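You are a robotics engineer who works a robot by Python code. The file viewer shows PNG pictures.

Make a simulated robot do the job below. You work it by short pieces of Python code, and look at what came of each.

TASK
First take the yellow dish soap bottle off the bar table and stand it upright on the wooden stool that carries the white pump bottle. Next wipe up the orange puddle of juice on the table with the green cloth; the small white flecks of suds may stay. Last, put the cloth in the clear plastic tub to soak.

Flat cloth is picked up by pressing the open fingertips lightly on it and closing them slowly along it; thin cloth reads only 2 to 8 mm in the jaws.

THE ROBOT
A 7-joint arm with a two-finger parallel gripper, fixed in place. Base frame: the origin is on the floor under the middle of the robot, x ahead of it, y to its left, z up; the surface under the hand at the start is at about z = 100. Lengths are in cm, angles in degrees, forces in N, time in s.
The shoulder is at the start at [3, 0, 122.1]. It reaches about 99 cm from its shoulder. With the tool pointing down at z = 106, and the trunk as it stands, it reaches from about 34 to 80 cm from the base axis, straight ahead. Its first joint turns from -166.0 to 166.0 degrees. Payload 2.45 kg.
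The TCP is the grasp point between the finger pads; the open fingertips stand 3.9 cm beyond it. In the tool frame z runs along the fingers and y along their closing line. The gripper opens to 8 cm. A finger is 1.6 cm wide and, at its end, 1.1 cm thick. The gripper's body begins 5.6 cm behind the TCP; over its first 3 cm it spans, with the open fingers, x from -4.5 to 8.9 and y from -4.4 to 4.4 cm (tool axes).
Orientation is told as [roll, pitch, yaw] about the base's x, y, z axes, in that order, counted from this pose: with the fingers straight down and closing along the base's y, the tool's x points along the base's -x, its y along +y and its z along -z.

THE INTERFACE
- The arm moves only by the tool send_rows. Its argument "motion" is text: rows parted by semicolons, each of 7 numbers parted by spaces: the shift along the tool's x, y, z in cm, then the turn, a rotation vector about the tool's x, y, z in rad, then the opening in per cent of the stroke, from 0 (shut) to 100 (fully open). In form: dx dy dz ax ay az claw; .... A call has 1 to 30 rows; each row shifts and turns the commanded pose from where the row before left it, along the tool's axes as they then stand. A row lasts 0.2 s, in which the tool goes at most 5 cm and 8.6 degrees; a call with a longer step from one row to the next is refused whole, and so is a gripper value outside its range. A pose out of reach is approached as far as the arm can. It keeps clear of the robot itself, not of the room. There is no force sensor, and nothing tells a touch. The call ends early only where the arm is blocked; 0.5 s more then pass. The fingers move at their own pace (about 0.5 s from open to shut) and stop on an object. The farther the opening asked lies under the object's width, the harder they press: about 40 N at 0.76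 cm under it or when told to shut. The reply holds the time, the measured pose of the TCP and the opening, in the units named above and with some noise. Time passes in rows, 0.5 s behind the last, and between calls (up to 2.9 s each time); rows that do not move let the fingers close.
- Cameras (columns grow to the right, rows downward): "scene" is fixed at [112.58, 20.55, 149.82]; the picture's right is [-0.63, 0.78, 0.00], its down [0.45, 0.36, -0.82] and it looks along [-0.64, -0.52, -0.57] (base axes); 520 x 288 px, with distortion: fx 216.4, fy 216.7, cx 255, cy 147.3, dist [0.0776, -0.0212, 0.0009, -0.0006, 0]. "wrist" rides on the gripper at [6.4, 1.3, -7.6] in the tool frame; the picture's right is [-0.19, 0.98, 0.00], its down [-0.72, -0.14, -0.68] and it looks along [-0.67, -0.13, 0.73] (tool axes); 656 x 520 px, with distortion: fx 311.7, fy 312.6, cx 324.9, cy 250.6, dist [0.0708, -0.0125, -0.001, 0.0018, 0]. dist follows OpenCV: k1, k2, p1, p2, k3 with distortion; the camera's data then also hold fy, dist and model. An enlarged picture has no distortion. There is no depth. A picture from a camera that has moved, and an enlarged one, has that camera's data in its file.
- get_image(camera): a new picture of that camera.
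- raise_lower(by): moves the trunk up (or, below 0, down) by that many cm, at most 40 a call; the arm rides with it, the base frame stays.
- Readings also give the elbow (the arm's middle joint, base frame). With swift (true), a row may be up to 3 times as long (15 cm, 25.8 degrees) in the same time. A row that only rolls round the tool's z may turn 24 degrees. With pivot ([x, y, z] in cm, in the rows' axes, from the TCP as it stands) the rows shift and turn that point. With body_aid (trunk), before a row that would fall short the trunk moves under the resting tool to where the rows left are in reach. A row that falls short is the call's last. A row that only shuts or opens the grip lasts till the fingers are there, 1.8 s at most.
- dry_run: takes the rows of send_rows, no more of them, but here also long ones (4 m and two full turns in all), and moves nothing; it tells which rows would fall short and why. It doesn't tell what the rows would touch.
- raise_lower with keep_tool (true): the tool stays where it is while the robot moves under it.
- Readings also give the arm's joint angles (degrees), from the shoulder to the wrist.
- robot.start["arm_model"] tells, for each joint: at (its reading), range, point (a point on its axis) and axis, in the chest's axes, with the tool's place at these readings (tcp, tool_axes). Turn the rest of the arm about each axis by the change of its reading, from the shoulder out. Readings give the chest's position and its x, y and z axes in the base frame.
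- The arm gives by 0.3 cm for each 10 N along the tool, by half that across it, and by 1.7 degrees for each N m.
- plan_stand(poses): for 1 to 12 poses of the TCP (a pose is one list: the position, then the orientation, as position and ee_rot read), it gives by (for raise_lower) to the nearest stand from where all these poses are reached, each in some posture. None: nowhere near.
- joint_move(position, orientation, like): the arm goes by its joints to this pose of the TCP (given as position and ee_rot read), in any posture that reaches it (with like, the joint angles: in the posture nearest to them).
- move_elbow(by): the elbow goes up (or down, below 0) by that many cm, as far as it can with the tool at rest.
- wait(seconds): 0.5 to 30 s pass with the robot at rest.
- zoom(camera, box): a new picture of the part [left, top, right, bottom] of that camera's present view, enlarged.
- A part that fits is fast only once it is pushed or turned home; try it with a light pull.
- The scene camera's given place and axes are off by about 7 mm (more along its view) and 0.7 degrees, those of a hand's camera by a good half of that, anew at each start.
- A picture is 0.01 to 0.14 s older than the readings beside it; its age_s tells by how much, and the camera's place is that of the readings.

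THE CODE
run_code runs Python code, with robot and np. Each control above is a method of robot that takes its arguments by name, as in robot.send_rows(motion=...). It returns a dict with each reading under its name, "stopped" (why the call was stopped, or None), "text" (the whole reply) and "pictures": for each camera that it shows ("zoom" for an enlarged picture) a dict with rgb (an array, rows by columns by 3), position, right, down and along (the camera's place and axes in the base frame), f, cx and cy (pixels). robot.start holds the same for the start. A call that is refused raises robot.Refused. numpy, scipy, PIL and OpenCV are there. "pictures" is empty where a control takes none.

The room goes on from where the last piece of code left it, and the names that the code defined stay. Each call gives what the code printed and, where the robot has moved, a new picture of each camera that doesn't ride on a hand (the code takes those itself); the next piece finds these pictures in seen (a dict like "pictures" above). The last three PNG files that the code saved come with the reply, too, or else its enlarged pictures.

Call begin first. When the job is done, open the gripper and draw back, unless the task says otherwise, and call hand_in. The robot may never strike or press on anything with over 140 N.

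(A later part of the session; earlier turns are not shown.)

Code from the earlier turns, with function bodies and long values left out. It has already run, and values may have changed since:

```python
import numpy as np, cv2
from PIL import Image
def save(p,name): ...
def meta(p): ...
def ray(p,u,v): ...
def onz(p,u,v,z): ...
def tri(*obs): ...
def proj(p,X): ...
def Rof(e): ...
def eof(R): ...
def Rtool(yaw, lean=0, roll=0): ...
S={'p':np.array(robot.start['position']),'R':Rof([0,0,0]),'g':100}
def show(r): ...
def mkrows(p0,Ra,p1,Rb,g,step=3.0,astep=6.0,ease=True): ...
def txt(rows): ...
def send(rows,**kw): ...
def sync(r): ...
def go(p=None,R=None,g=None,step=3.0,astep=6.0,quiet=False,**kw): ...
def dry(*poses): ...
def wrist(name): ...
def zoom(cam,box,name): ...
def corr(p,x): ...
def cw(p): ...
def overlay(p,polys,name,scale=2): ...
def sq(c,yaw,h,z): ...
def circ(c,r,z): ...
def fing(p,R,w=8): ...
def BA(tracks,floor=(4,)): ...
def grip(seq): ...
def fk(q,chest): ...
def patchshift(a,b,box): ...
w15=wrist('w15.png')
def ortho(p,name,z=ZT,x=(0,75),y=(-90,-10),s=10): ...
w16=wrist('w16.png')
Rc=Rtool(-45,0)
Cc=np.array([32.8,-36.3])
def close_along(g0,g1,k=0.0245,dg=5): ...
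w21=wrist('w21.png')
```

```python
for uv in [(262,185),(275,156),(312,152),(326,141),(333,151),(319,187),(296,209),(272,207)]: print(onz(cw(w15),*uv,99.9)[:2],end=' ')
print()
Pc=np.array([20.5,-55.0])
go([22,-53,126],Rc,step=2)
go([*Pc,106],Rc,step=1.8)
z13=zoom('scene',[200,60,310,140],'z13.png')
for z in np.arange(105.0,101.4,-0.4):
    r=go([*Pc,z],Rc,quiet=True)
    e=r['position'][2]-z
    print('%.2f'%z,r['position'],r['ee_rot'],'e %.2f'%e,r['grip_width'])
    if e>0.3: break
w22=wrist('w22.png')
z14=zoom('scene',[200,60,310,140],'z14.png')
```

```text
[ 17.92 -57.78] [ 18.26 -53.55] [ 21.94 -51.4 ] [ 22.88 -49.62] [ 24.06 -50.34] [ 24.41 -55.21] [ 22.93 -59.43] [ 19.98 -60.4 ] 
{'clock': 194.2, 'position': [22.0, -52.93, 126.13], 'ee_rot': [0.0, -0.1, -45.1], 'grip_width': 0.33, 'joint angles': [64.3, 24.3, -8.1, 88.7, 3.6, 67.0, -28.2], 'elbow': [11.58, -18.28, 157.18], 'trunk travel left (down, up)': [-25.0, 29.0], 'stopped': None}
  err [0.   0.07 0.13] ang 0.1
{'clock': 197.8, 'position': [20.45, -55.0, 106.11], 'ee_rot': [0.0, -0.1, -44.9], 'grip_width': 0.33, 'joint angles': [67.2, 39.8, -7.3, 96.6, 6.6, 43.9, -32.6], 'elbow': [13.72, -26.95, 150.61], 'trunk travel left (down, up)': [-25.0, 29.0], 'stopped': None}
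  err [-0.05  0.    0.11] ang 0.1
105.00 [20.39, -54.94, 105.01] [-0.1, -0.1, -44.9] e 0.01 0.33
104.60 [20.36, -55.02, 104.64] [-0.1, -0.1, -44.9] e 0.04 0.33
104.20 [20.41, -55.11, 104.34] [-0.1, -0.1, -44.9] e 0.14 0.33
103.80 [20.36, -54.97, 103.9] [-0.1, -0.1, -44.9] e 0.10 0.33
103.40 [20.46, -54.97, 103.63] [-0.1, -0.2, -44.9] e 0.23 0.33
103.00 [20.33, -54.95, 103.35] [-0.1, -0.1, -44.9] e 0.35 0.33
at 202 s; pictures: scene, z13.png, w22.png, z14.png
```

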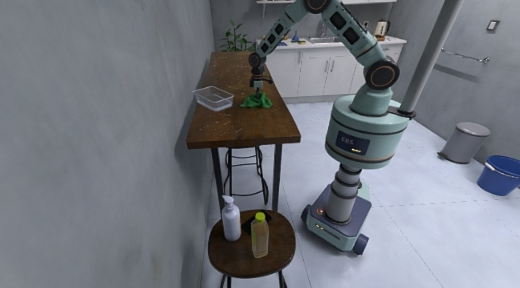

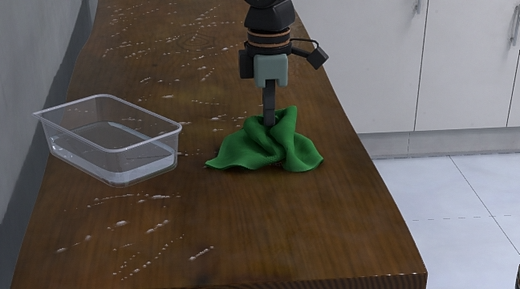

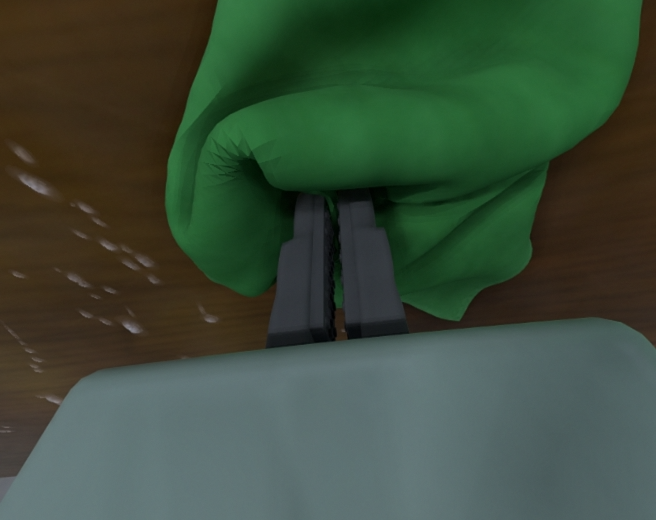

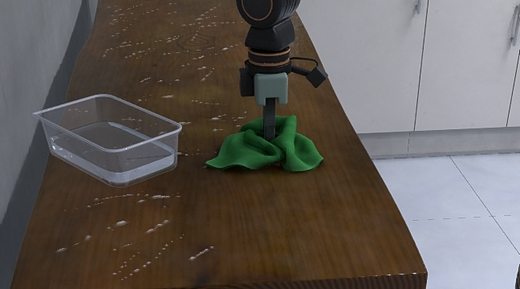

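```python
ea=np.array([-1,-1])/np.sqrt(2); en=np.array([1,-1])/np.sqrt(2)
Pc=np.array([21.0,-55.2])
def wipe(pts,z,step=1.3):
    for a,n in pts:
        q=Pc+a*ea+n*en
        r=go([*q,z],Rc,step=step,quiet=True)
        print((a,n),r['position'],'e %.2f'%(r['position'][2]-z),r['grip_width'],r['stopped'])
wipe([(6,0),(-6,0),(-6,-3),(6,-3)],103.0)
z14=zoom('scene',[200,60,310,140],'z14.png')
wipe([(6,3),(-6,3),(0,0)],103.0)
w22=wrist('w22.png')
z15=zoom('scene',[200,60,310,140],'z15.png')
```

```text
(6, 0) [16.78, -59.35, 103.27] e 0.27 0.33 None
(-6, 0) [25.17, -50.91, 103.31] e 0.31 0.33 None
(-6, -3) [23.11, -48.68, 103.21] e 0.21 0.33 None
(6, -3) [14.68, -57.12, 103.14] e 0.14 0.33 None
(6, 3) [18.8, -61.46, 103.2] e 0.20 0.33 None
(-6, 3) [27.24, -53.22, 103.24] e 0.24 0.33 None
(0, 0) [20.99, -55.15, 103.23] e 0.23 0.33 None
at 217 s; pictures: scene, z14.png, w22.png, z15.png
```

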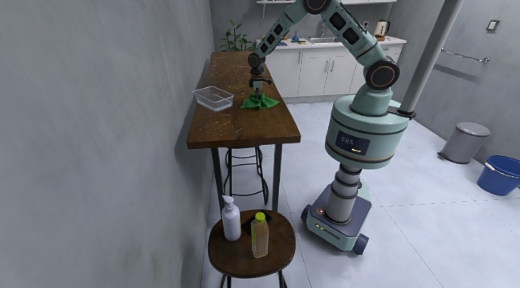

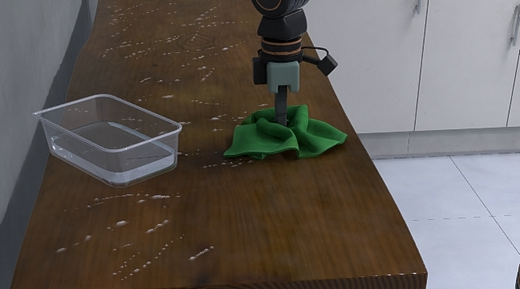

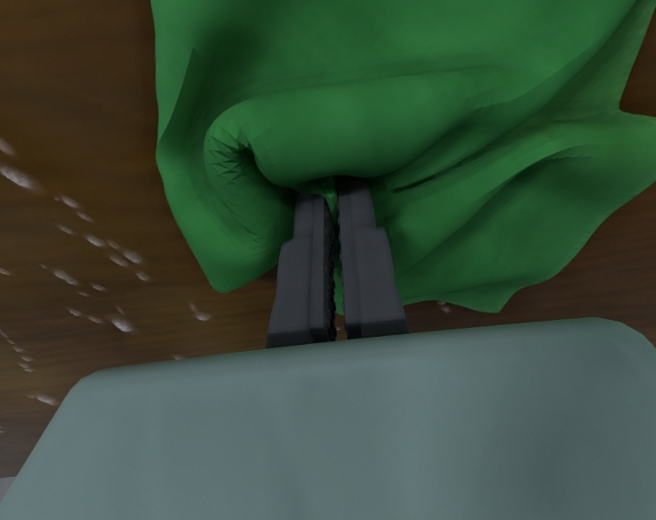

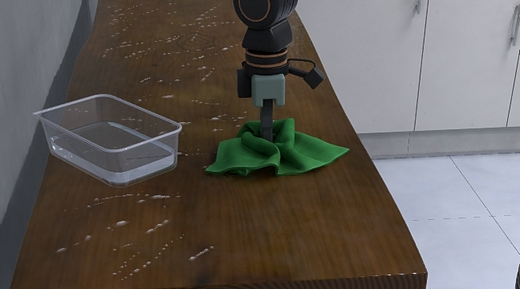

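```python
go([*Pc,127],Rc,step=2)
z16=zoom('scene',[225,80,290,125],'z16.png')
go([31,-46,127],Rc,step=2)
w23=wrist('w23.png')
z17=zoom('wrist',[40,0,260,180],'z17.png')
```

```text
{'clock': 220.7, 'position': [20.87, -55.17, 127.04], 'ee_rot': [-0.1, -0.1, -44.9], 'grip_width': 0.33, 'joint angles': [65.1, 26.5, -9.8, 84.0, 4.6, 69.8, -30.5], 'elbow': [11.53, -19.85, 156.56], 'trunk travel left (down, up)': [-25.0, 29.0], 'stopped': None}
  err [-0.13  0.03  0.04] ang 0.2
{'clock': 223.8, 'position': [30.89, -45.99, 127.09], 'ee_rot': [-0.1, -0.1, -44.9], 'grip_width': 0.33, 'joint angles': [52.9, 20.4, -7.6, 93.2, 2.8, 66.5, -16.1], 'elbow': [13.29, -14.3, 158.94], 'trunk travel left (down, up)': [-25.0, 29.0], 'stopped': None}
  err [-0.11  0.01  0.09] ang 0.2
at 226 s; pictures: scene, z16.png, w23.png, z17.png
```

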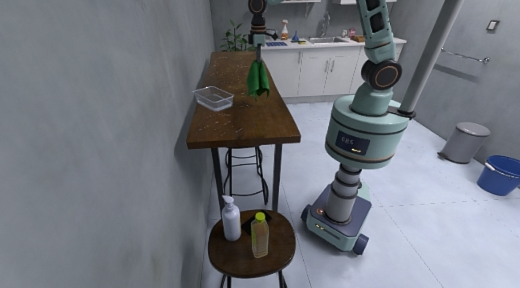

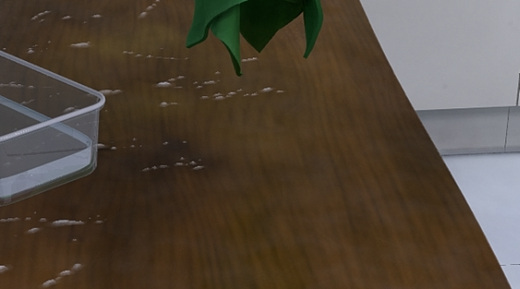

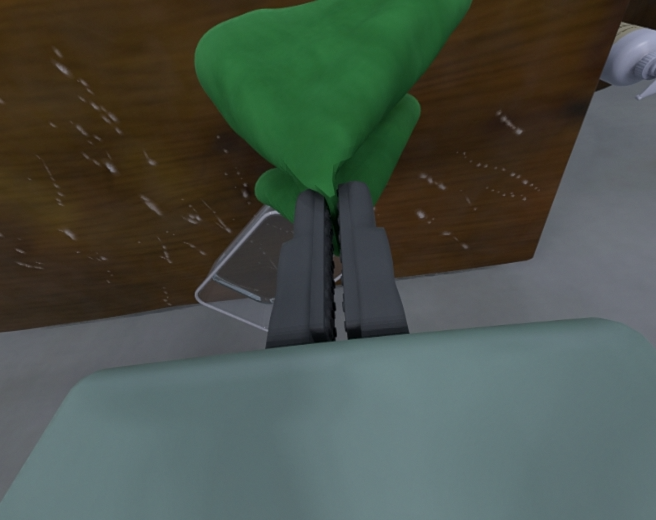

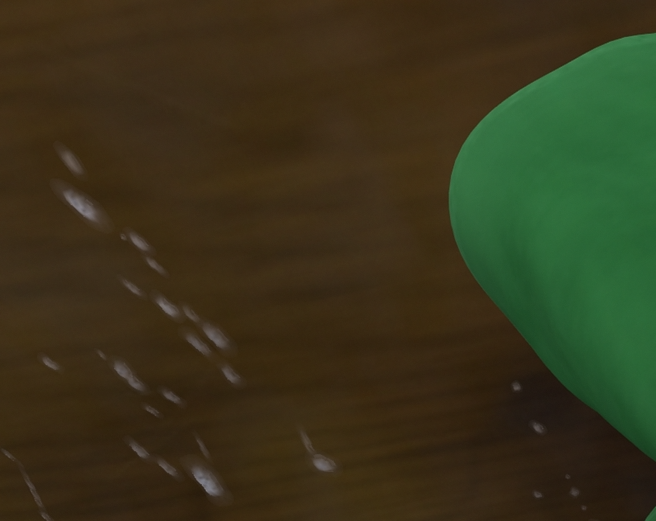

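```python
go([33,-38,127],Rtool(-55,0),step=2)
w24=wrist('w24.png')
z18=zoom('wrist',[30,10,260,210],'z18.png')
a=ortho(w24,'o24.png',x=(0,45),y=(-75,-35),s=12); b=ortho(w15,'o15.png',x=(0,45),y=(-75,-35),s=12)
Image.fromarray(np.clip(np.hstack([a,b]).astype(float)*1.4,0,255).astype(np.uint8)).save('cmp.png')
z19=zoom('scene',[185,78,245,118],'z19.png')
```

```text
{'clock': 230.5, 'position': [32.89, -38.09, 127.09], 'ee_rot': [0.2, -0.2, -54.6], 'grip_width': 0.33, 'joint angles': [45.4, 13.2, -7.6, 103.5, 2.0, 63.4, 1.0], 'elbow': [11.58, -9.93, 160.7], 'trunk travel left (down, up)': [-25.0, 29.0], 'stopped': None}
  err [-0.11 -0.09  0.09] ang 0.5
at 232 s; pictures: scene, o15.png, cmp.png, z19.png
```

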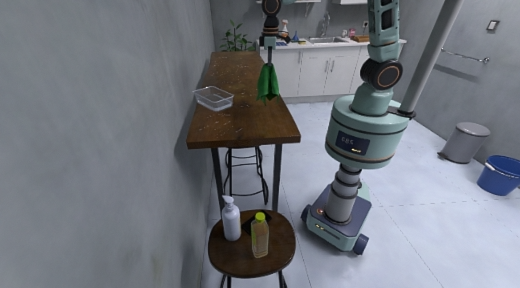

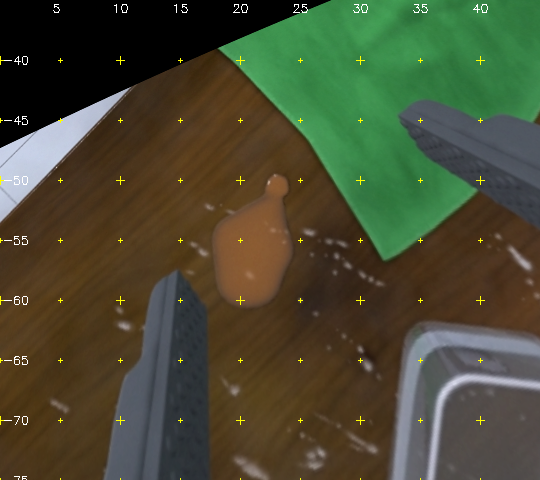

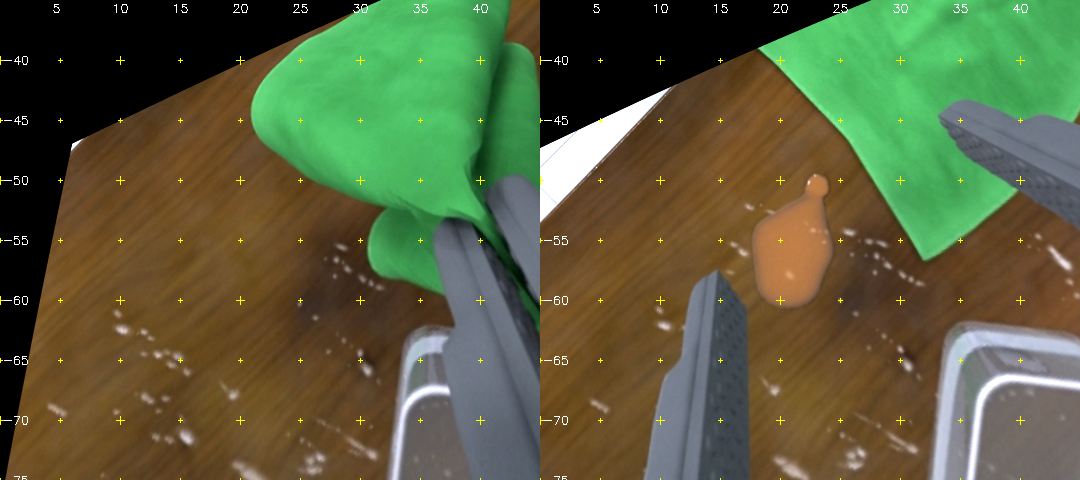

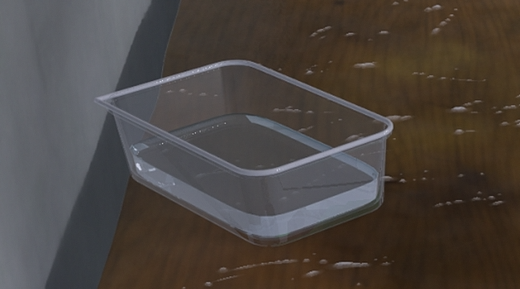

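View /workdir/runs/start0/z18.png

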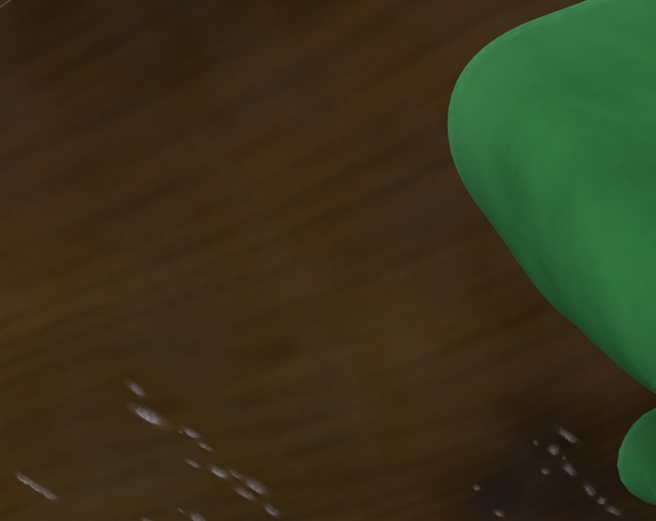

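```python
z19['cam']='s'
T=[]
for n,obs in {'far-wall(tab)':[(z19,96,99),(w16,303,274),(w21,254,341)],
 'near-wall':[(z19,258,172),(w16,376,154),(w15,438,306)],
 'near-robot':[(z19,390,125),(w16,273,99),(w15,365,278),(w21,252,231)],
 'far-robot':[(z19,238,62),(w21,181,309),(w23,197,296)]}.items():
    X,e=tri(*[(cw(p),u,v) for p,u,v in obs]); print(n,X,e); T.append(X)
T=np.array(T); print(T.mean(0))
ortho(w16,'o16.png',z=T[:,2].mean(),x=(20,60),y=(-90,-55),s=16);
Tc=np.array([39.3,-71.5])
for lean in [0,10,20]:
    print(lean); dry(([*Tc,130],Rtool(-60,lean)),([*Tc,106],Rtool(-60,lean)))
```

```text
far-wall(tab) [ 44.09 -83.5  106.25] [0.13, 0.14, 0.21]
near-wall [ 45.84 -62.62 106.25] [0.07, 0.08, 0.1]
near-robot [ 33.77 -61.33 106.37] [0.04, 0.46, 0.24, 0.21]
far-robot [ 31.26 -81.29 106.19] [0.12, 0.1, 0.04]
[ 38.74 -72.19 106.27]
0
would fall short: row 3, 4, 5 (row 3: the arm is stretched; short by 7.1 cm and 1.0 degrees; no clear posture reaches the last pose from here; it does with the tool turned by [-26.0, -15.0, 0.0] degrees about the base axes; with body_aid the robot looks for a place from which the rows are in reach)
10
would fall short: row 3, 4 (row 3: the arm is stretched; short by 3.8 cm and 1.0 degrees; another posture of the arm reaches the last pose; with body_aid the robot looks for a place from which the rows are in reach)
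20
every row is in reach
at 232 s; pictures: scene, o16.png
```

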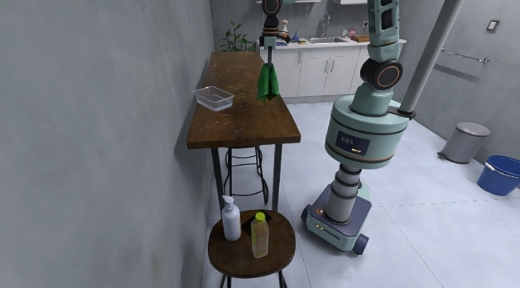

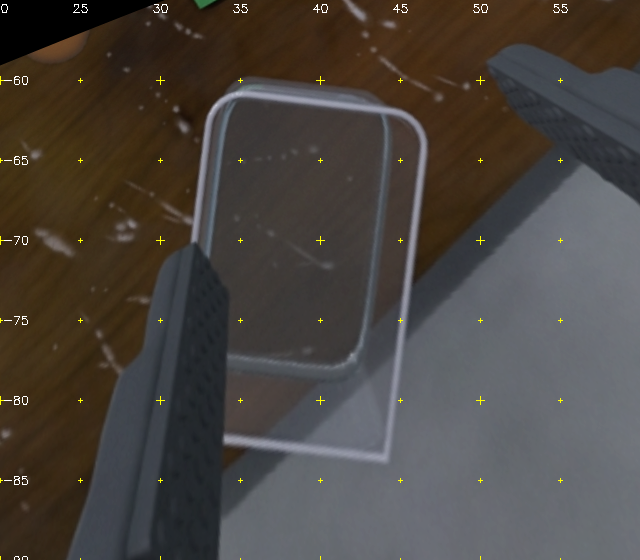

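```python
go([33,-40,130],Rtool(-55,20),step=2,astep=4)
w25=wrist('w25.png')
z20=zoom('scene',[235,45,305,110],'z20.png')
go([33,-40,130],Rtool(-55,20,60),step=2,astep=5)
z21=zoom('scene',[235,45,305,110],'z21.png')
```

```text
{'clock': 233.8, 'position': [32.83, -40.03, 130.06], 'ee_rot': [0.1, -20.0, -55.0], 'grip_width': 0.33, 'joint angles': [45.2, 5.2, -8.4, 110.9, 0.5, 44.0, 1.2], 'elbow': [8.13, -5.71, 161.63], 'trunk travel left (down, up)': [-25.0, 29.0], 'stopped': None}
  err [-0.17 -0.03  0.06] ang 0.1
{'clock': 238.6, 'position': [32.85, -39.98, 130.1], 'ee_rot': [17.6, -10.0, -116.5], 'grip_width': 0.33, 'joint angles': [40.4, 5.3, -13.4, 111.0, 0.8, 43.8, 61.0], 'elbow': [8.43, -5.72, 162.11], 'trunk travel left (down, up)': [-25.0, 29.0], 'stopped': None}
  err [-0.15  0.02  0.1 ] ang 0.2
at 240 s; pictures: scene, w25.png, z20.png, z21.png
```

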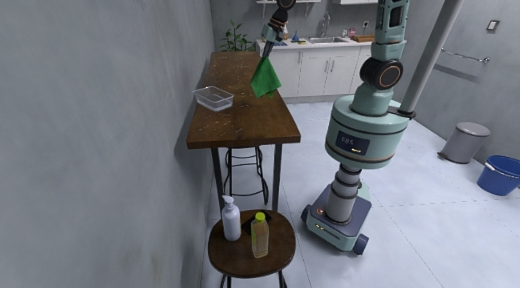

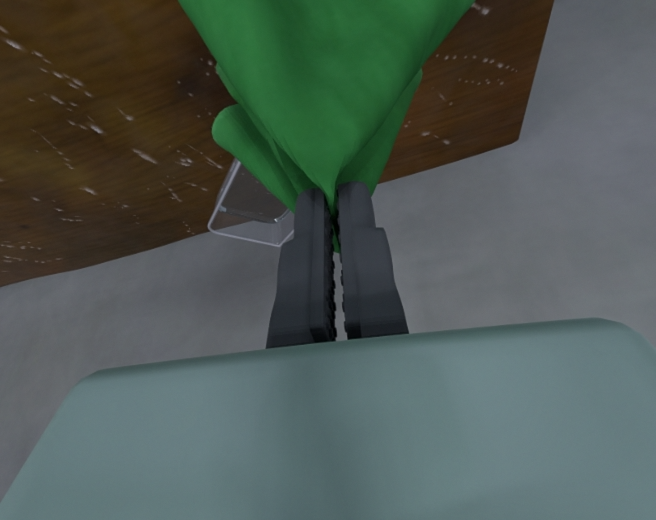

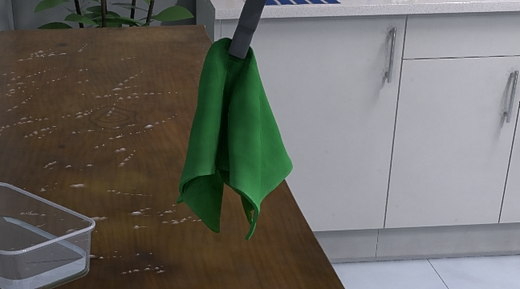

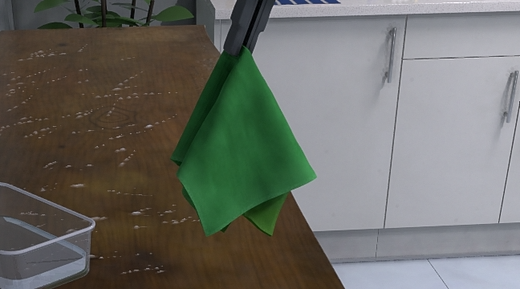

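```python
def gmask(p):
    im=p['rgb'].astype(int); return (im[...,1]>im[...,0]*1.35+5)&(im[...,1]>im[...,2]*1.2+3)
ims=[]
for roll in [30,0,-25,-50,-75]:
    go([33,-40,130],Rtool(-55,20,roll),step=2,astep=5,quiet=True)
    robot.wait(seconds=1)
    p=robot.zoom(camera='scene',box=[235,45,305,110])['pictures']['zoom']; p['cam']='s'
    m=gmask(p); m[:40]=0; m[:,:120]=0; m[:,380:]=0
    vs,us=np.nonzero(m); q=cw(p)
    dep=(np.array([33,-40,114])-q['position'])@q['along']
    c=proj(q,[33,-40,114])
    print(roll,(us.min()-c[0])*dep/p['f'],(us.max()-c[0])*dep/p['f'],(us.max()-us.min())*dep/p['f'])
    ims.append(p['rgb'][:,130:370].astype(np.uint8))
Image.fromarray(np.hstack(ims)).save('rolls.png')
```

```text
30 -7.395939722359825 8.056498351064436 15.452438073424261
0 -6.549230786829728 7.209789415534338 13.759020202364066
-25 -6.12587631906468 5.622210161415408 11.748086480480088
-50 -7.395939722359825 5.72804877835667 13.123988500716495
-75 -8.454325891772447 6.6805963308280285 15.134922222600474
at 258 s; pictures: scene, rolls.png
```

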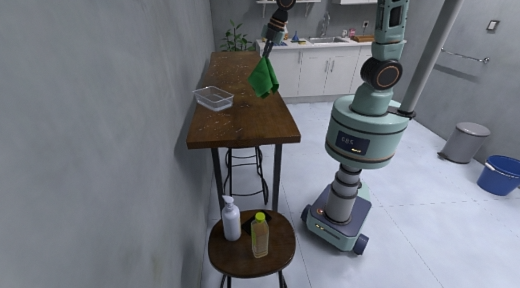

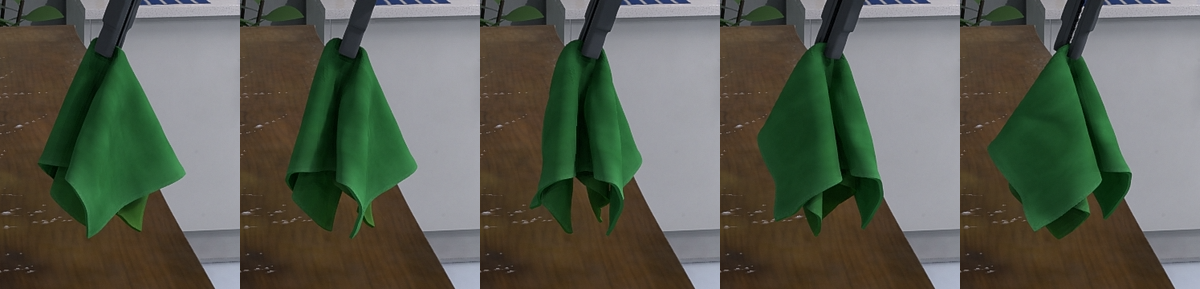

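```python
Rt=Rtool(-60,22,-76); Tc=np.array([38.4,-71.5])
dry(([*Tc,130],Rt),([*Tc,104],Rt))
go([*Tc,130.5],Rt,step=2,astep=4)
robot.wait(seconds=1.5)
w26=wrist('w26.png')
go([*Tc,125],Rt,step=1)
z22=zoom('scene',[180,45,260,120],'z22.png')
w27=wrist('w27.png')
```

```text
every row is in reach
{'clock': 261.9, 'position': [38.22, -71.51, 130.74], 'ee_rot': [-21.6, -5.4, 17.0], 'grip_width': 0.33, 'joint angles': [63.2, 53.5, -3.4, 32.8, 5.0, 71.7, -81.3], 'elbow': [18.61, -31.24, 143.07], 'trunk travel left (down, up)': [-25.0, 29.0], 'stopped': None}
  err [-0.18 -0.01  0.24] ang 0.3
{'clock': 266.2, 'position': [38.34, -71.54, 125.24], 'ee_rot': [-21.6, -5.4, 17.0], 'grip_width': 0.33, 'joint angles': [63.0, 51.9, -3.2, 44.1, 5.0, 62.0, -81.9], 'elbow': [18.37, -30.82, 143.97], 'trunk travel left (down, up)': [-25.0, 29.0], 'stopped': None}
  err [-0.06 -0.04  0.24] ang 0.3
at 267 s; pictures: scene, w26.png, z22.png, w27.png
```

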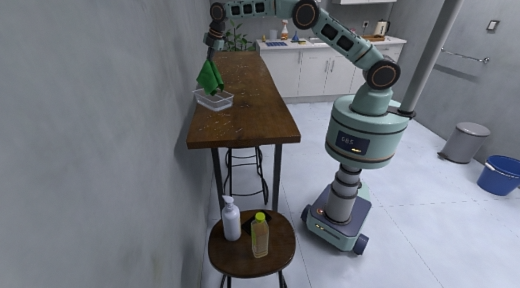

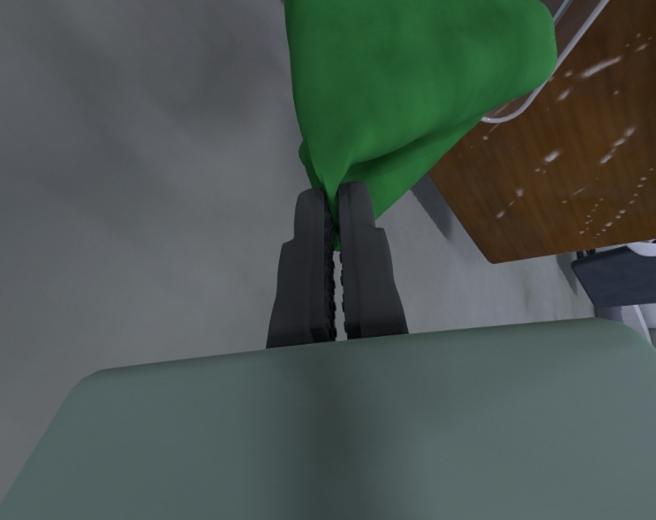

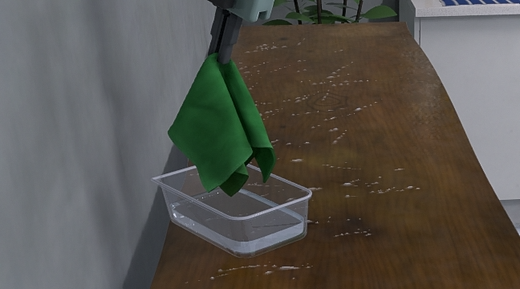

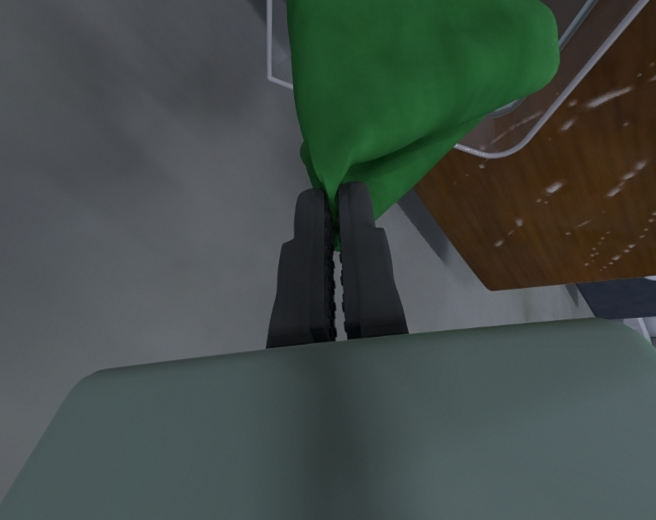

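```python
go([*Tc,121],Rt,step=1)
z22=zoom('scene',[183,65,248,120],'z22.png')
go([*Tc,117],Rt,step=1)
z23=zoom('scene',[183,65,248,120],'z23.png')
w27=wrist('w27.png')
```

```text
{'clock': 268.2, 'position': [38.43, -71.51, 121.08], 'ee_rot': [-21.6, -5.4, 17.0], 'grip_width': 0.33, 'joint angles': [62.9, 52.6, -2.9, 49.2, 5.0, 56.2, -82.2], 'elbow': [18.7, -30.9, 143.76], 'trunk travel left (down, up)': [-25.0, 29.0], 'stopped': None}
  err [ 0.03 -0.01  0.08] ang 0.3
{'clock': 270.7, 'position': [38.37, -71.53, 116.97], 'ee_rot': [-21.6, -5.4, 17.0], 'grip_width': 0.33, 'joint angles': [63.0, 53.8, -2.7, 52.9, 5.1, 51.3, -82.5], 'elbow': [18.84, -31.21, 142.69], 'trunk travel left (down, up)': [-25.0, 29.0], 'stopped': None}
  err [-0.03 -0.03 -0.03] ang 0.3
at 271 s; pictures: scene, z22.png, z23.png, w27.png
```

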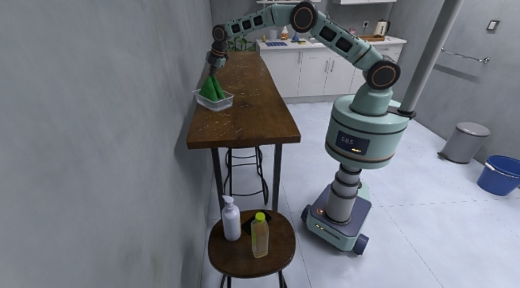

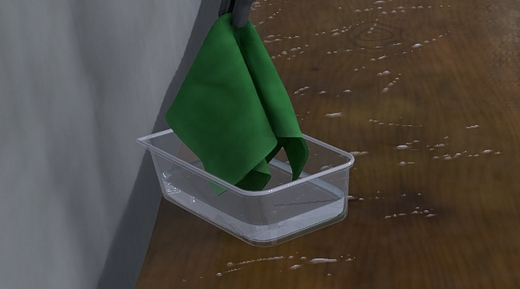

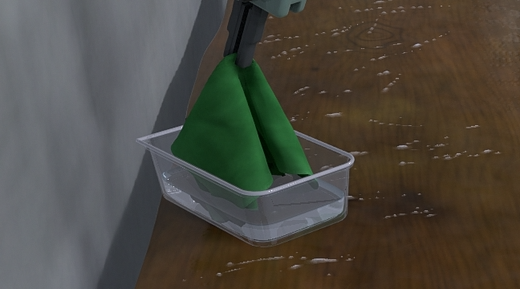

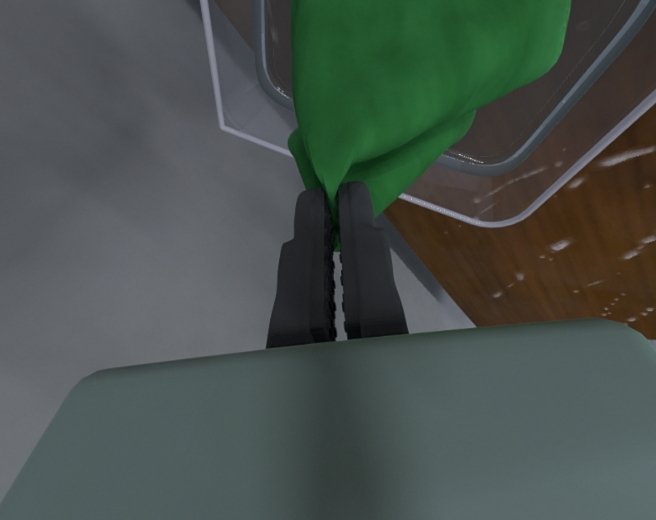

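```python
go([37.4,-71.3,116],Rt,step=0.7)
go([37.6,-71.3,112],Rt,step=0.8)
z22=zoom('scene',[183,65,248,120],'z22.png')
go([38.0,-71.5,108],Rt,step=0.8)
z23=zoom('scene',[183,65,248,120],'z23.png')
w27=wrist('w27.png')
```

```text
{'clock': 272.5, 'position': [37.42, -71.4, 116.05], 'ee_rot': [-21.6, -5.4, 17.0], 'grip_width': 0.33, 'joint angles': [63.7, 53.2, -2.4, 55.6, 5.2, 49.2, -83.4], 'elbow': [18.23, -31.28, 143.11], 'trunk travel left (down, up)': [-25.0, 29.0], 'stopped': None}
  err [ 0.02 -0.1   0.05] ang 0.3
{'clock': 274.4, 'position': [37.75, -71.43, 111.97], 'ee_rot': [-21.6, -5.4, 17.0], 'grip_width': 0.33, 'joint angles': [63.6, 55.3, -2.1, 57.9, 5.2, 44.8, -83.4], 'elbow': [18.66, -31.85, 142.02], 'trunk travel left (down, up)': [-25.0, 29.0], 'stopped': None}
  err [ 0.15 -0.13 -0.03] ang 0.3
{'clock': 276.6, 'position': [37.9, -71.38, 108.07], 'ee_rot': [-21.6, -5.4, 17.0], 'grip_width': 0.33, 'joint angles': [63.5, 58.1, -1.9, 58.4, 5.2, 41.4, -83.4], 'elbow': [19.25, -32.87, 140.38], 'trunk travel left (down, up)': [-25.0, 29.0], 'stopped': None}
  err [-0.1   0.12  0.07] ang 0.3
at 277 s; pictures: scene, z22.png, z23.png, w27.png
```

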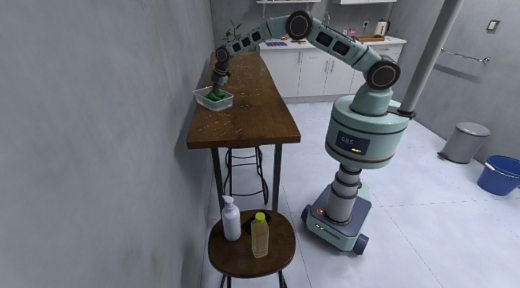

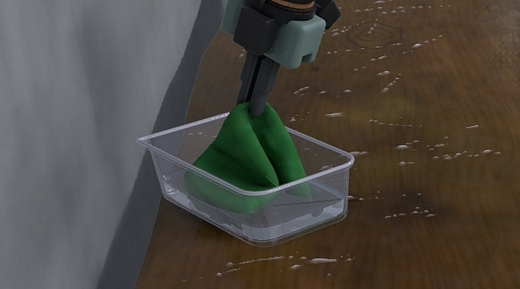

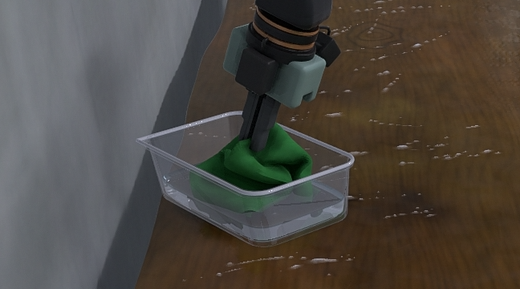

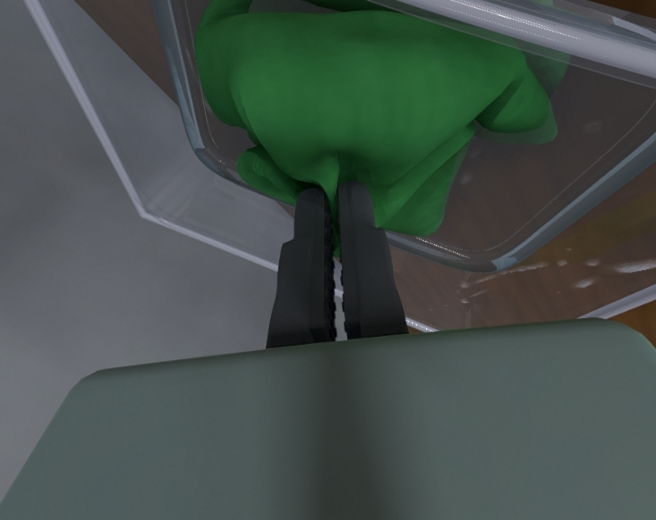

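```python
go([38.3,-71.6,105.8],Rt,step=0.8)
r=grip([20,40,50])
w28=wrist('w28.png')
go(S['p']-7*Rt[:,2],Rt,step=1.0)
z23=zoom('scene',[183,65,248,120],'z23.png')
w29=wrist('w29.png')
```

```text
{'clock': 278.1, 'position': [38.28, -71.56, 106.0], 'ee_rot': [-21.5, -5.5, 17.0], 'grip_width': 0.33, 'joint angles': [63.4, 60.3, -1.8, 57.7, 5.2, 40.0, -83.3], 'elbow': [19.76, -33.24, 139.0], 'trunk travel left (down, up)': [-25.0, 29.0], 'stopped': None}
  err [-0.02  0.04  0.2 ] ang 0.3
{'clock': 288.9, 'position': [38.32, -71.64, 106.05], 'ee_rot': [-21.5, -5.4, 17.0], 'grip_width': 3.92, 'joint angles': [63.3, 60.3, -1.9, 57.5, 5.1, 40.2, -83.1], 'elbow': [19.6, -33.51, 138.78], 'trunk travel left (down, up)': [-25.0, 29.0], 'stopped': None}
{'clock': 291.3, 'position': [36.87, -69.34, 112.42], 'ee_rot': [-21.5, -5.4, 17.0], 'grip_width': 3.95, 'joint angles': [63.5, 51.4, -1.7, 64.9, 4.8, 41.6, -83.2], 'elbow': [18.43, -30.71, 144.23], 'trunk travel left (down, up)': [-25.0, 29.0], 'stopped': None}
  err [-0.12 -0.01  0.13] ang 0.2
at 291 s; pictures: scene, w28.png, z23.png, w29.png
```

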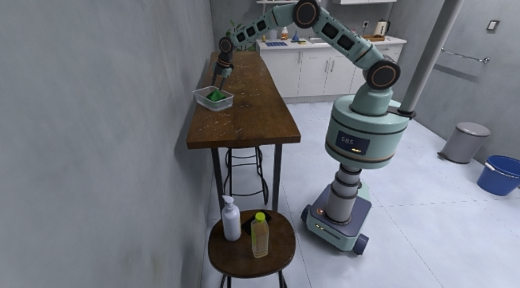

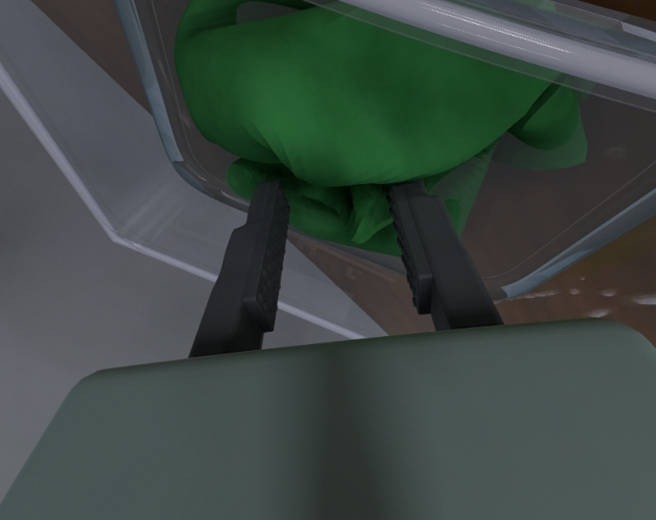

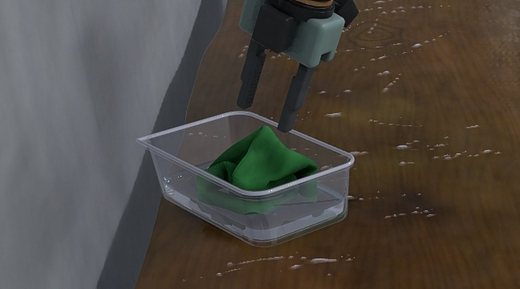

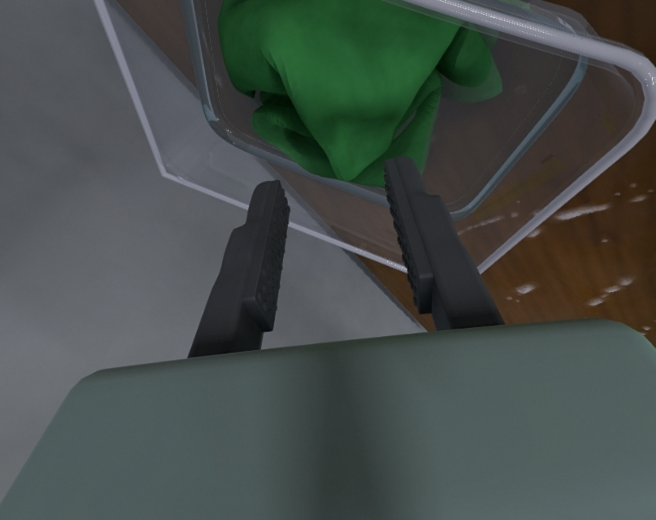

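```python
robot.wait(seconds=3)
z23=zoom('scene',[183,65,248,120],'z23.png'); z23['cam']='s'
w29=wrist('w29.png')
print(tri((cw(z23),266,127),(cw(w29),345,178)))
```

```text
(array([ 37.53, -69.85, 108.94]), [0.0, 0.0])
at 294 s; pictures: scene, z23.png, w29.png
```

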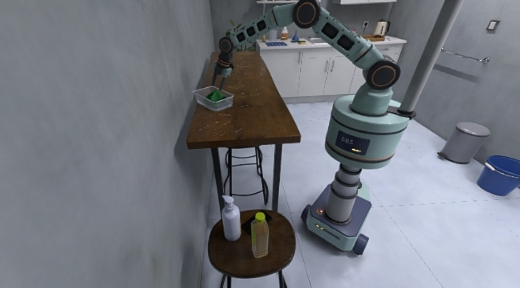

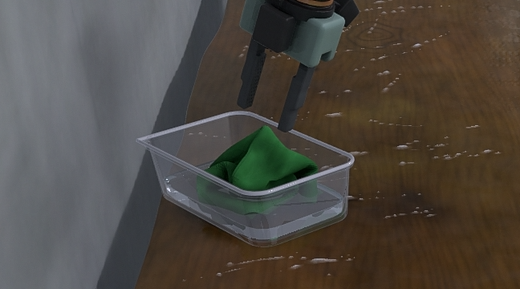

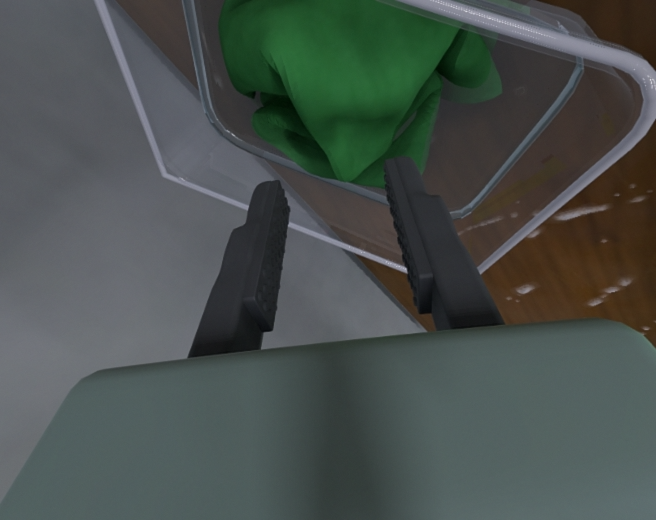

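```python
pk=np.array([37.53,-69.85,108.94])
go(pk-3.5*Rt[:,2],Rt,step=1.0,quiet=True)
go(pk+0.3*Rt[:,2],Rt,step=1.0)
r=grip([0,0,0])
w30=wrist('w30.png')
go([38.8,-67.0,107.5],Rt,step=0.7,quiet=True)
go([39.6,-66.6,104.9],Rt,step=0.7)
z24=zoom('scene',[183,65,248,120],'z24.png')
w31=wrist('w31.png')
```

```text
{'clock': 296.5, 'position': [37.71, -69.91, 108.91], 'ee_rot': [-21.5, -5.4, 17.0], 'grip_width': 3.95, 'joint angles': [63.3, 55.2, -1.6, 63.3, 4.7, 39.5, -82.9], 'elbow': [18.8, -31.63, 142.07], 'trunk travel left (down, up)': [-25.0, 29.0], 'stopped': None}
  err [0.12 0.04 0.25] ang 0.2
{'clock': 297.7, 'position': [37.7, -69.86, 108.93], 'ee_rot': [-21.5, -5.4, 17.0], 'grip_width': 0.02, 'joint angles': [63.3, 55.1, -1.6, 63.4, 4.7, 39.5, -82.9], 'elbow': [18.8, -31.63, 142.07], 'trunk travel left (down, up)': [-25.0, 29.0], 'stopped': None}
{'clock': 301.1, 'position': [39.56, -66.61, 104.94], 'ee_rot': [-21.5, -5.4, 17.0], 'grip_width': 0.02, 'joint angles': [60.3, 54.8, -2.1, 70.5, 4.3, 32.7, -80.3], 'elbow': [20.46, -30.59, 142.27], 'trunk travel left (down, up)': [-25.0, 29.0], 'stopped': None}
  err [-0.04 -0.01  0.04] ang 0.2
at 301 s; pictures: scene, w30.png, z24.png, w31.png
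```

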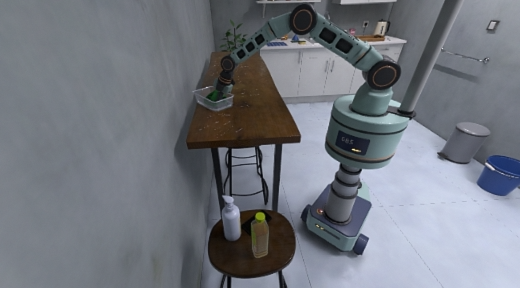

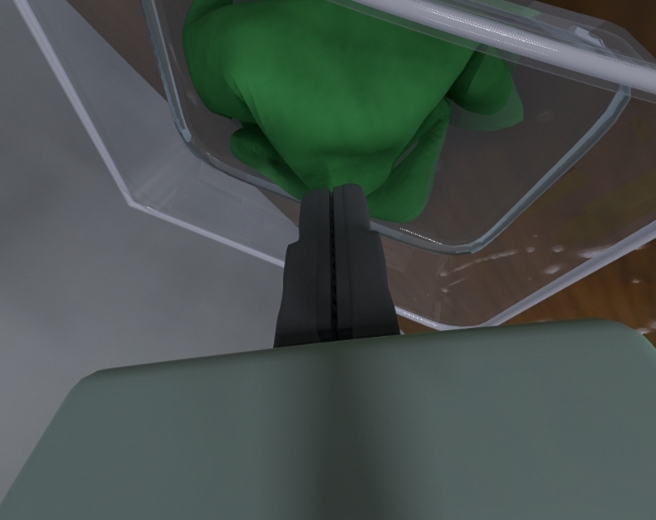

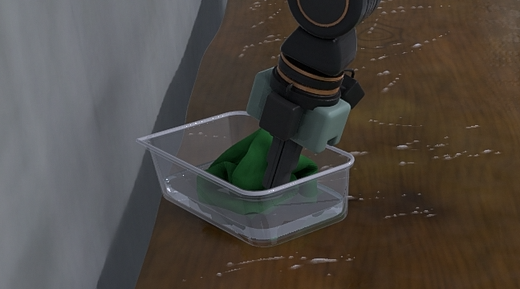

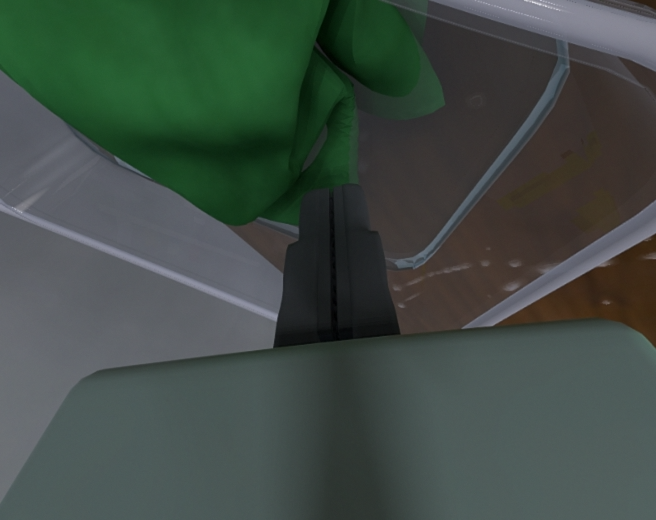

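```python
go(S['p']-8*Rt[:,2],Rt,step=1.2,quiet=True)
r=grip([60])
go([36.9,-69.3,113.5],Rt,step=1.2)
z24=zoom('scene',[183,65,248,120],'z24.png'); z24['cam']='s'
w31=wrist('w31.png')
```

```text
{'clock': 304.1, 'position': [38.15, -63.93, 112.3], 'ee_rot': [-21.5, -5.4, 17.0], 'grip_width': 4.75, 'joint angles': [60.2, 45.1, -2.1, 77.3, 3.8, 35.5, -80.0], 'elbow': [18.52, -27.37, 148.28], 'trunk travel left (down, up)': [-25.0, 29.0], 'stopped': None}
{'clock': 305.9, 'position': [36.9, -69.18, 113.45], 'ee_rot': [-21.5, -5.4, 17.0], 'grip_width': 4.75, 'joint angles': [63.8, 50.5, -1.1, 64.8, 4.0, 42.7, -82.8], 'elbow': [17.99, -30.28, 144.99], 'trunk travel left (down, up)': [-25.0, 29.0], 'stopped': None}
  err [ 0.    0.12 -0.05] ang 0.2
at 306 s; pictures: scene, z24.png, w31.png
```

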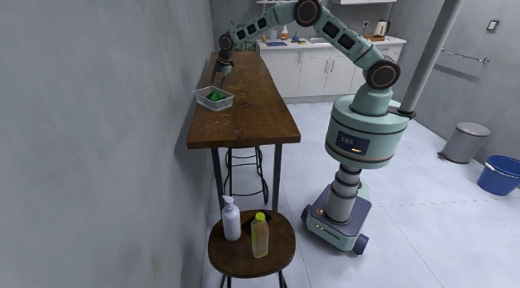

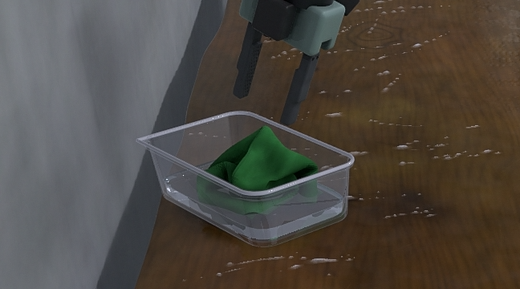

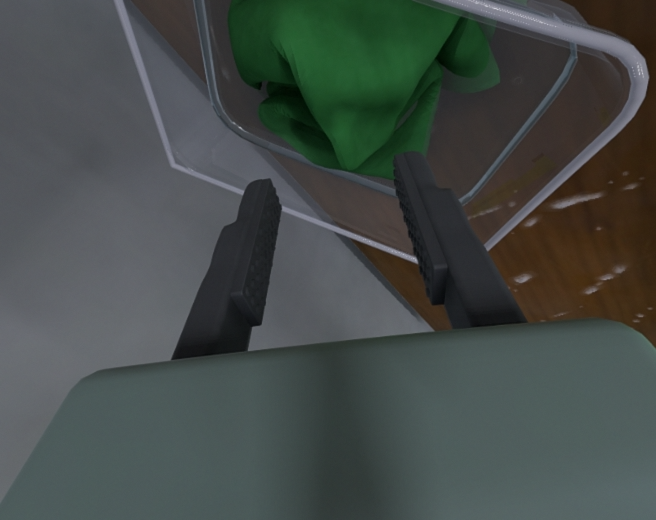

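```python
pk,e=tri((cw(z24),266,126),(cw(w31),350,169)); print(pk,e)
q=pk+0.6*Rt[:,0]
go(q-3.5*Rt[:,2],Rt,g=70,step=1.0,quiet=True)
go(q+2.4*Rt[:,2],Rt,step=1.0)
w30=wrist('w30.png')
go(q+3.4*Rt[:,2],Rt,g=0,step=0.3)
r=grip([0,0])
w31=wrist('w31.png')
z24=zoom('scene',[183,65,248,120],'z24.png')
```

```text
[ 37.71 -69.75 109.18] [0.11, 0.11]
{'clock': 308.9, 'position': [37.57, -70.62, 107.05], 'ee_rot': [-21.4, -5.4, 17.1], 'grip_width': 5.57, 'joint angles': [64.1, 57.5, -0.8, 61.4, 3.9, 39.2, -82.9], 'elbow': [18.84, -32.8, 140.75], 'trunk travel left (down, up)': [-25.0, 29.0], 'stopped': None}
  err [-0.02  0.09  0.15] ang 0.2
{'clock': 311.5, 'position': [37.76, -70.87, 106.15], 'ee_rot': [-21.4, -5.4, 17.1], 'grip_width': 0.31, 'joint angles': [64.0, 58.8, -0.8, 60.4, 3.9, 38.9, -82.8], 'elbow': [19.12, -32.85, 139.81], 'trunk travel left (down, up)': [-25.0, 29.0], 'stopped': None}
  err [-0.02  0.16  0.17] ang 0.2
{'clock': 311.9, 'position': [37.76, -70.87, 106.13], 'ee_rot': [-21.4, -5.4, 17.1], 'grip_width': 0.31, 'joint angles': [64.0, 58.8, -0.8, 60.4, 3.9, 38.9, -82.8], 'elbow': [19.12, -32.85, 139.81], 'trunk travel left (down, up)': [-25.0, 29.0], 'stopped': None}
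at 312 s; pictures: scene, w30.png, w31.png, z24.png
```

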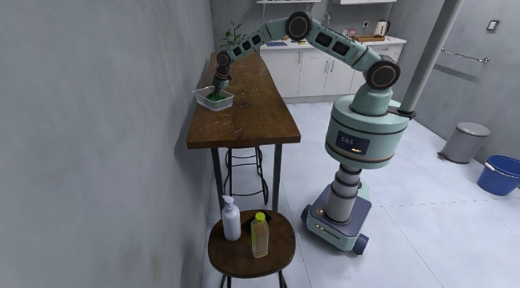

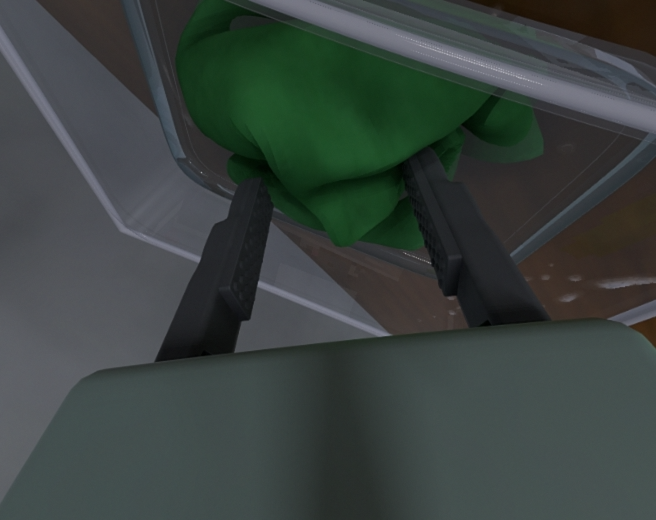

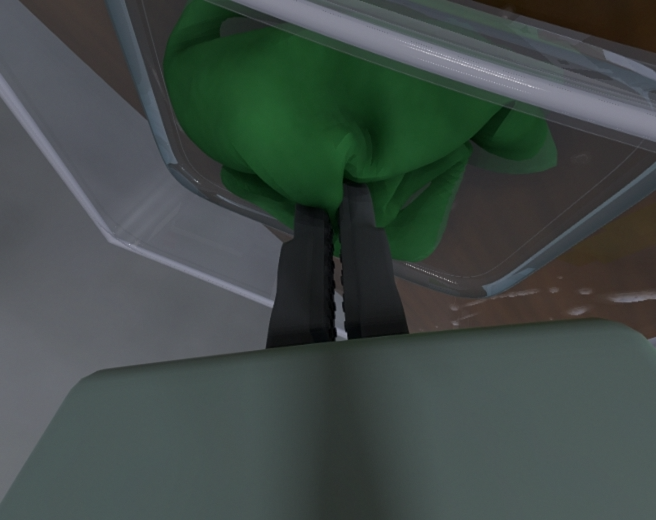

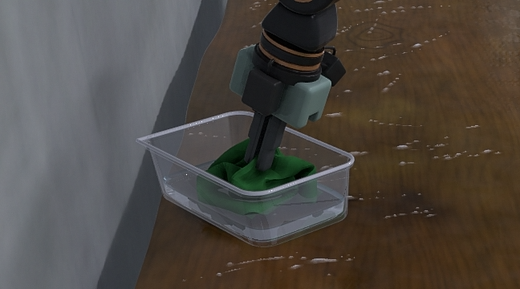

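```python
go([39.3,-67.3,106.0],Rt,step=0.7,quiet=True)
go([40.0,-66.6,104.6],Rt,step=0.6)
r=grip([20])
w30=wrist('w30.png')
go(S['p']-9*Rt[:,2],Rt,step=1.0)
robot.wait(seconds=1.5)
z24=zoom('scene',[183,65,248,120],'z24.png'); z24['cam']='s'
w31=wrist('w31.png')
```

```text
{'clock': 315.3, 'position': [39.91, -66.65, 104.65], 'ee_rot': [-21.4, -5.3, 17.0], 'grip_width': 0.31, 'joint angles': [60.3, 55.3, -1.7, 69.8, 3.4, 32.9, -79.5], 'elbow': [20.59, -31.04, 142.1], 'trunk travel left (down, up)': [-25.0, 29.0], 'stopped': None}
  err [-0.09 -0.05  0.05] ang 0.1
{'clock': 317.3, 'position': [39.78, -66.63, 104.67], 'ee_rot': [-21.4, -5.3, 17.0], 'grip_width': 0.68, 'joint angles': [60.2, 55.2, -1.7, 70.0, 3.4, 32.8, -79.4], 'elbow': [20.53, -30.72, 141.93], 'trunk travel left (down, up)': [-25.0, 29.0], 'stopped': None}
{'clock': 320.2, 'position': [38.34, -63.7, 113.17], 'ee_rot': [-21.6, -5.3, 17.1], 'grip_width': 1.58, 'joint angles': [60.2, 44.3, -1.7, 77.5, 2.9, 36.1, -79.1], 'elbow': [18.1, -27.15, 148.43], 'trunk travel left (down, up)': [-25.0, 29.0], 'stopped': None}
  err [ 0.03 -0.02  0.23] ang 0.2
at 322 s; pictures: scene, w30.png, z24.png, w31.png
```

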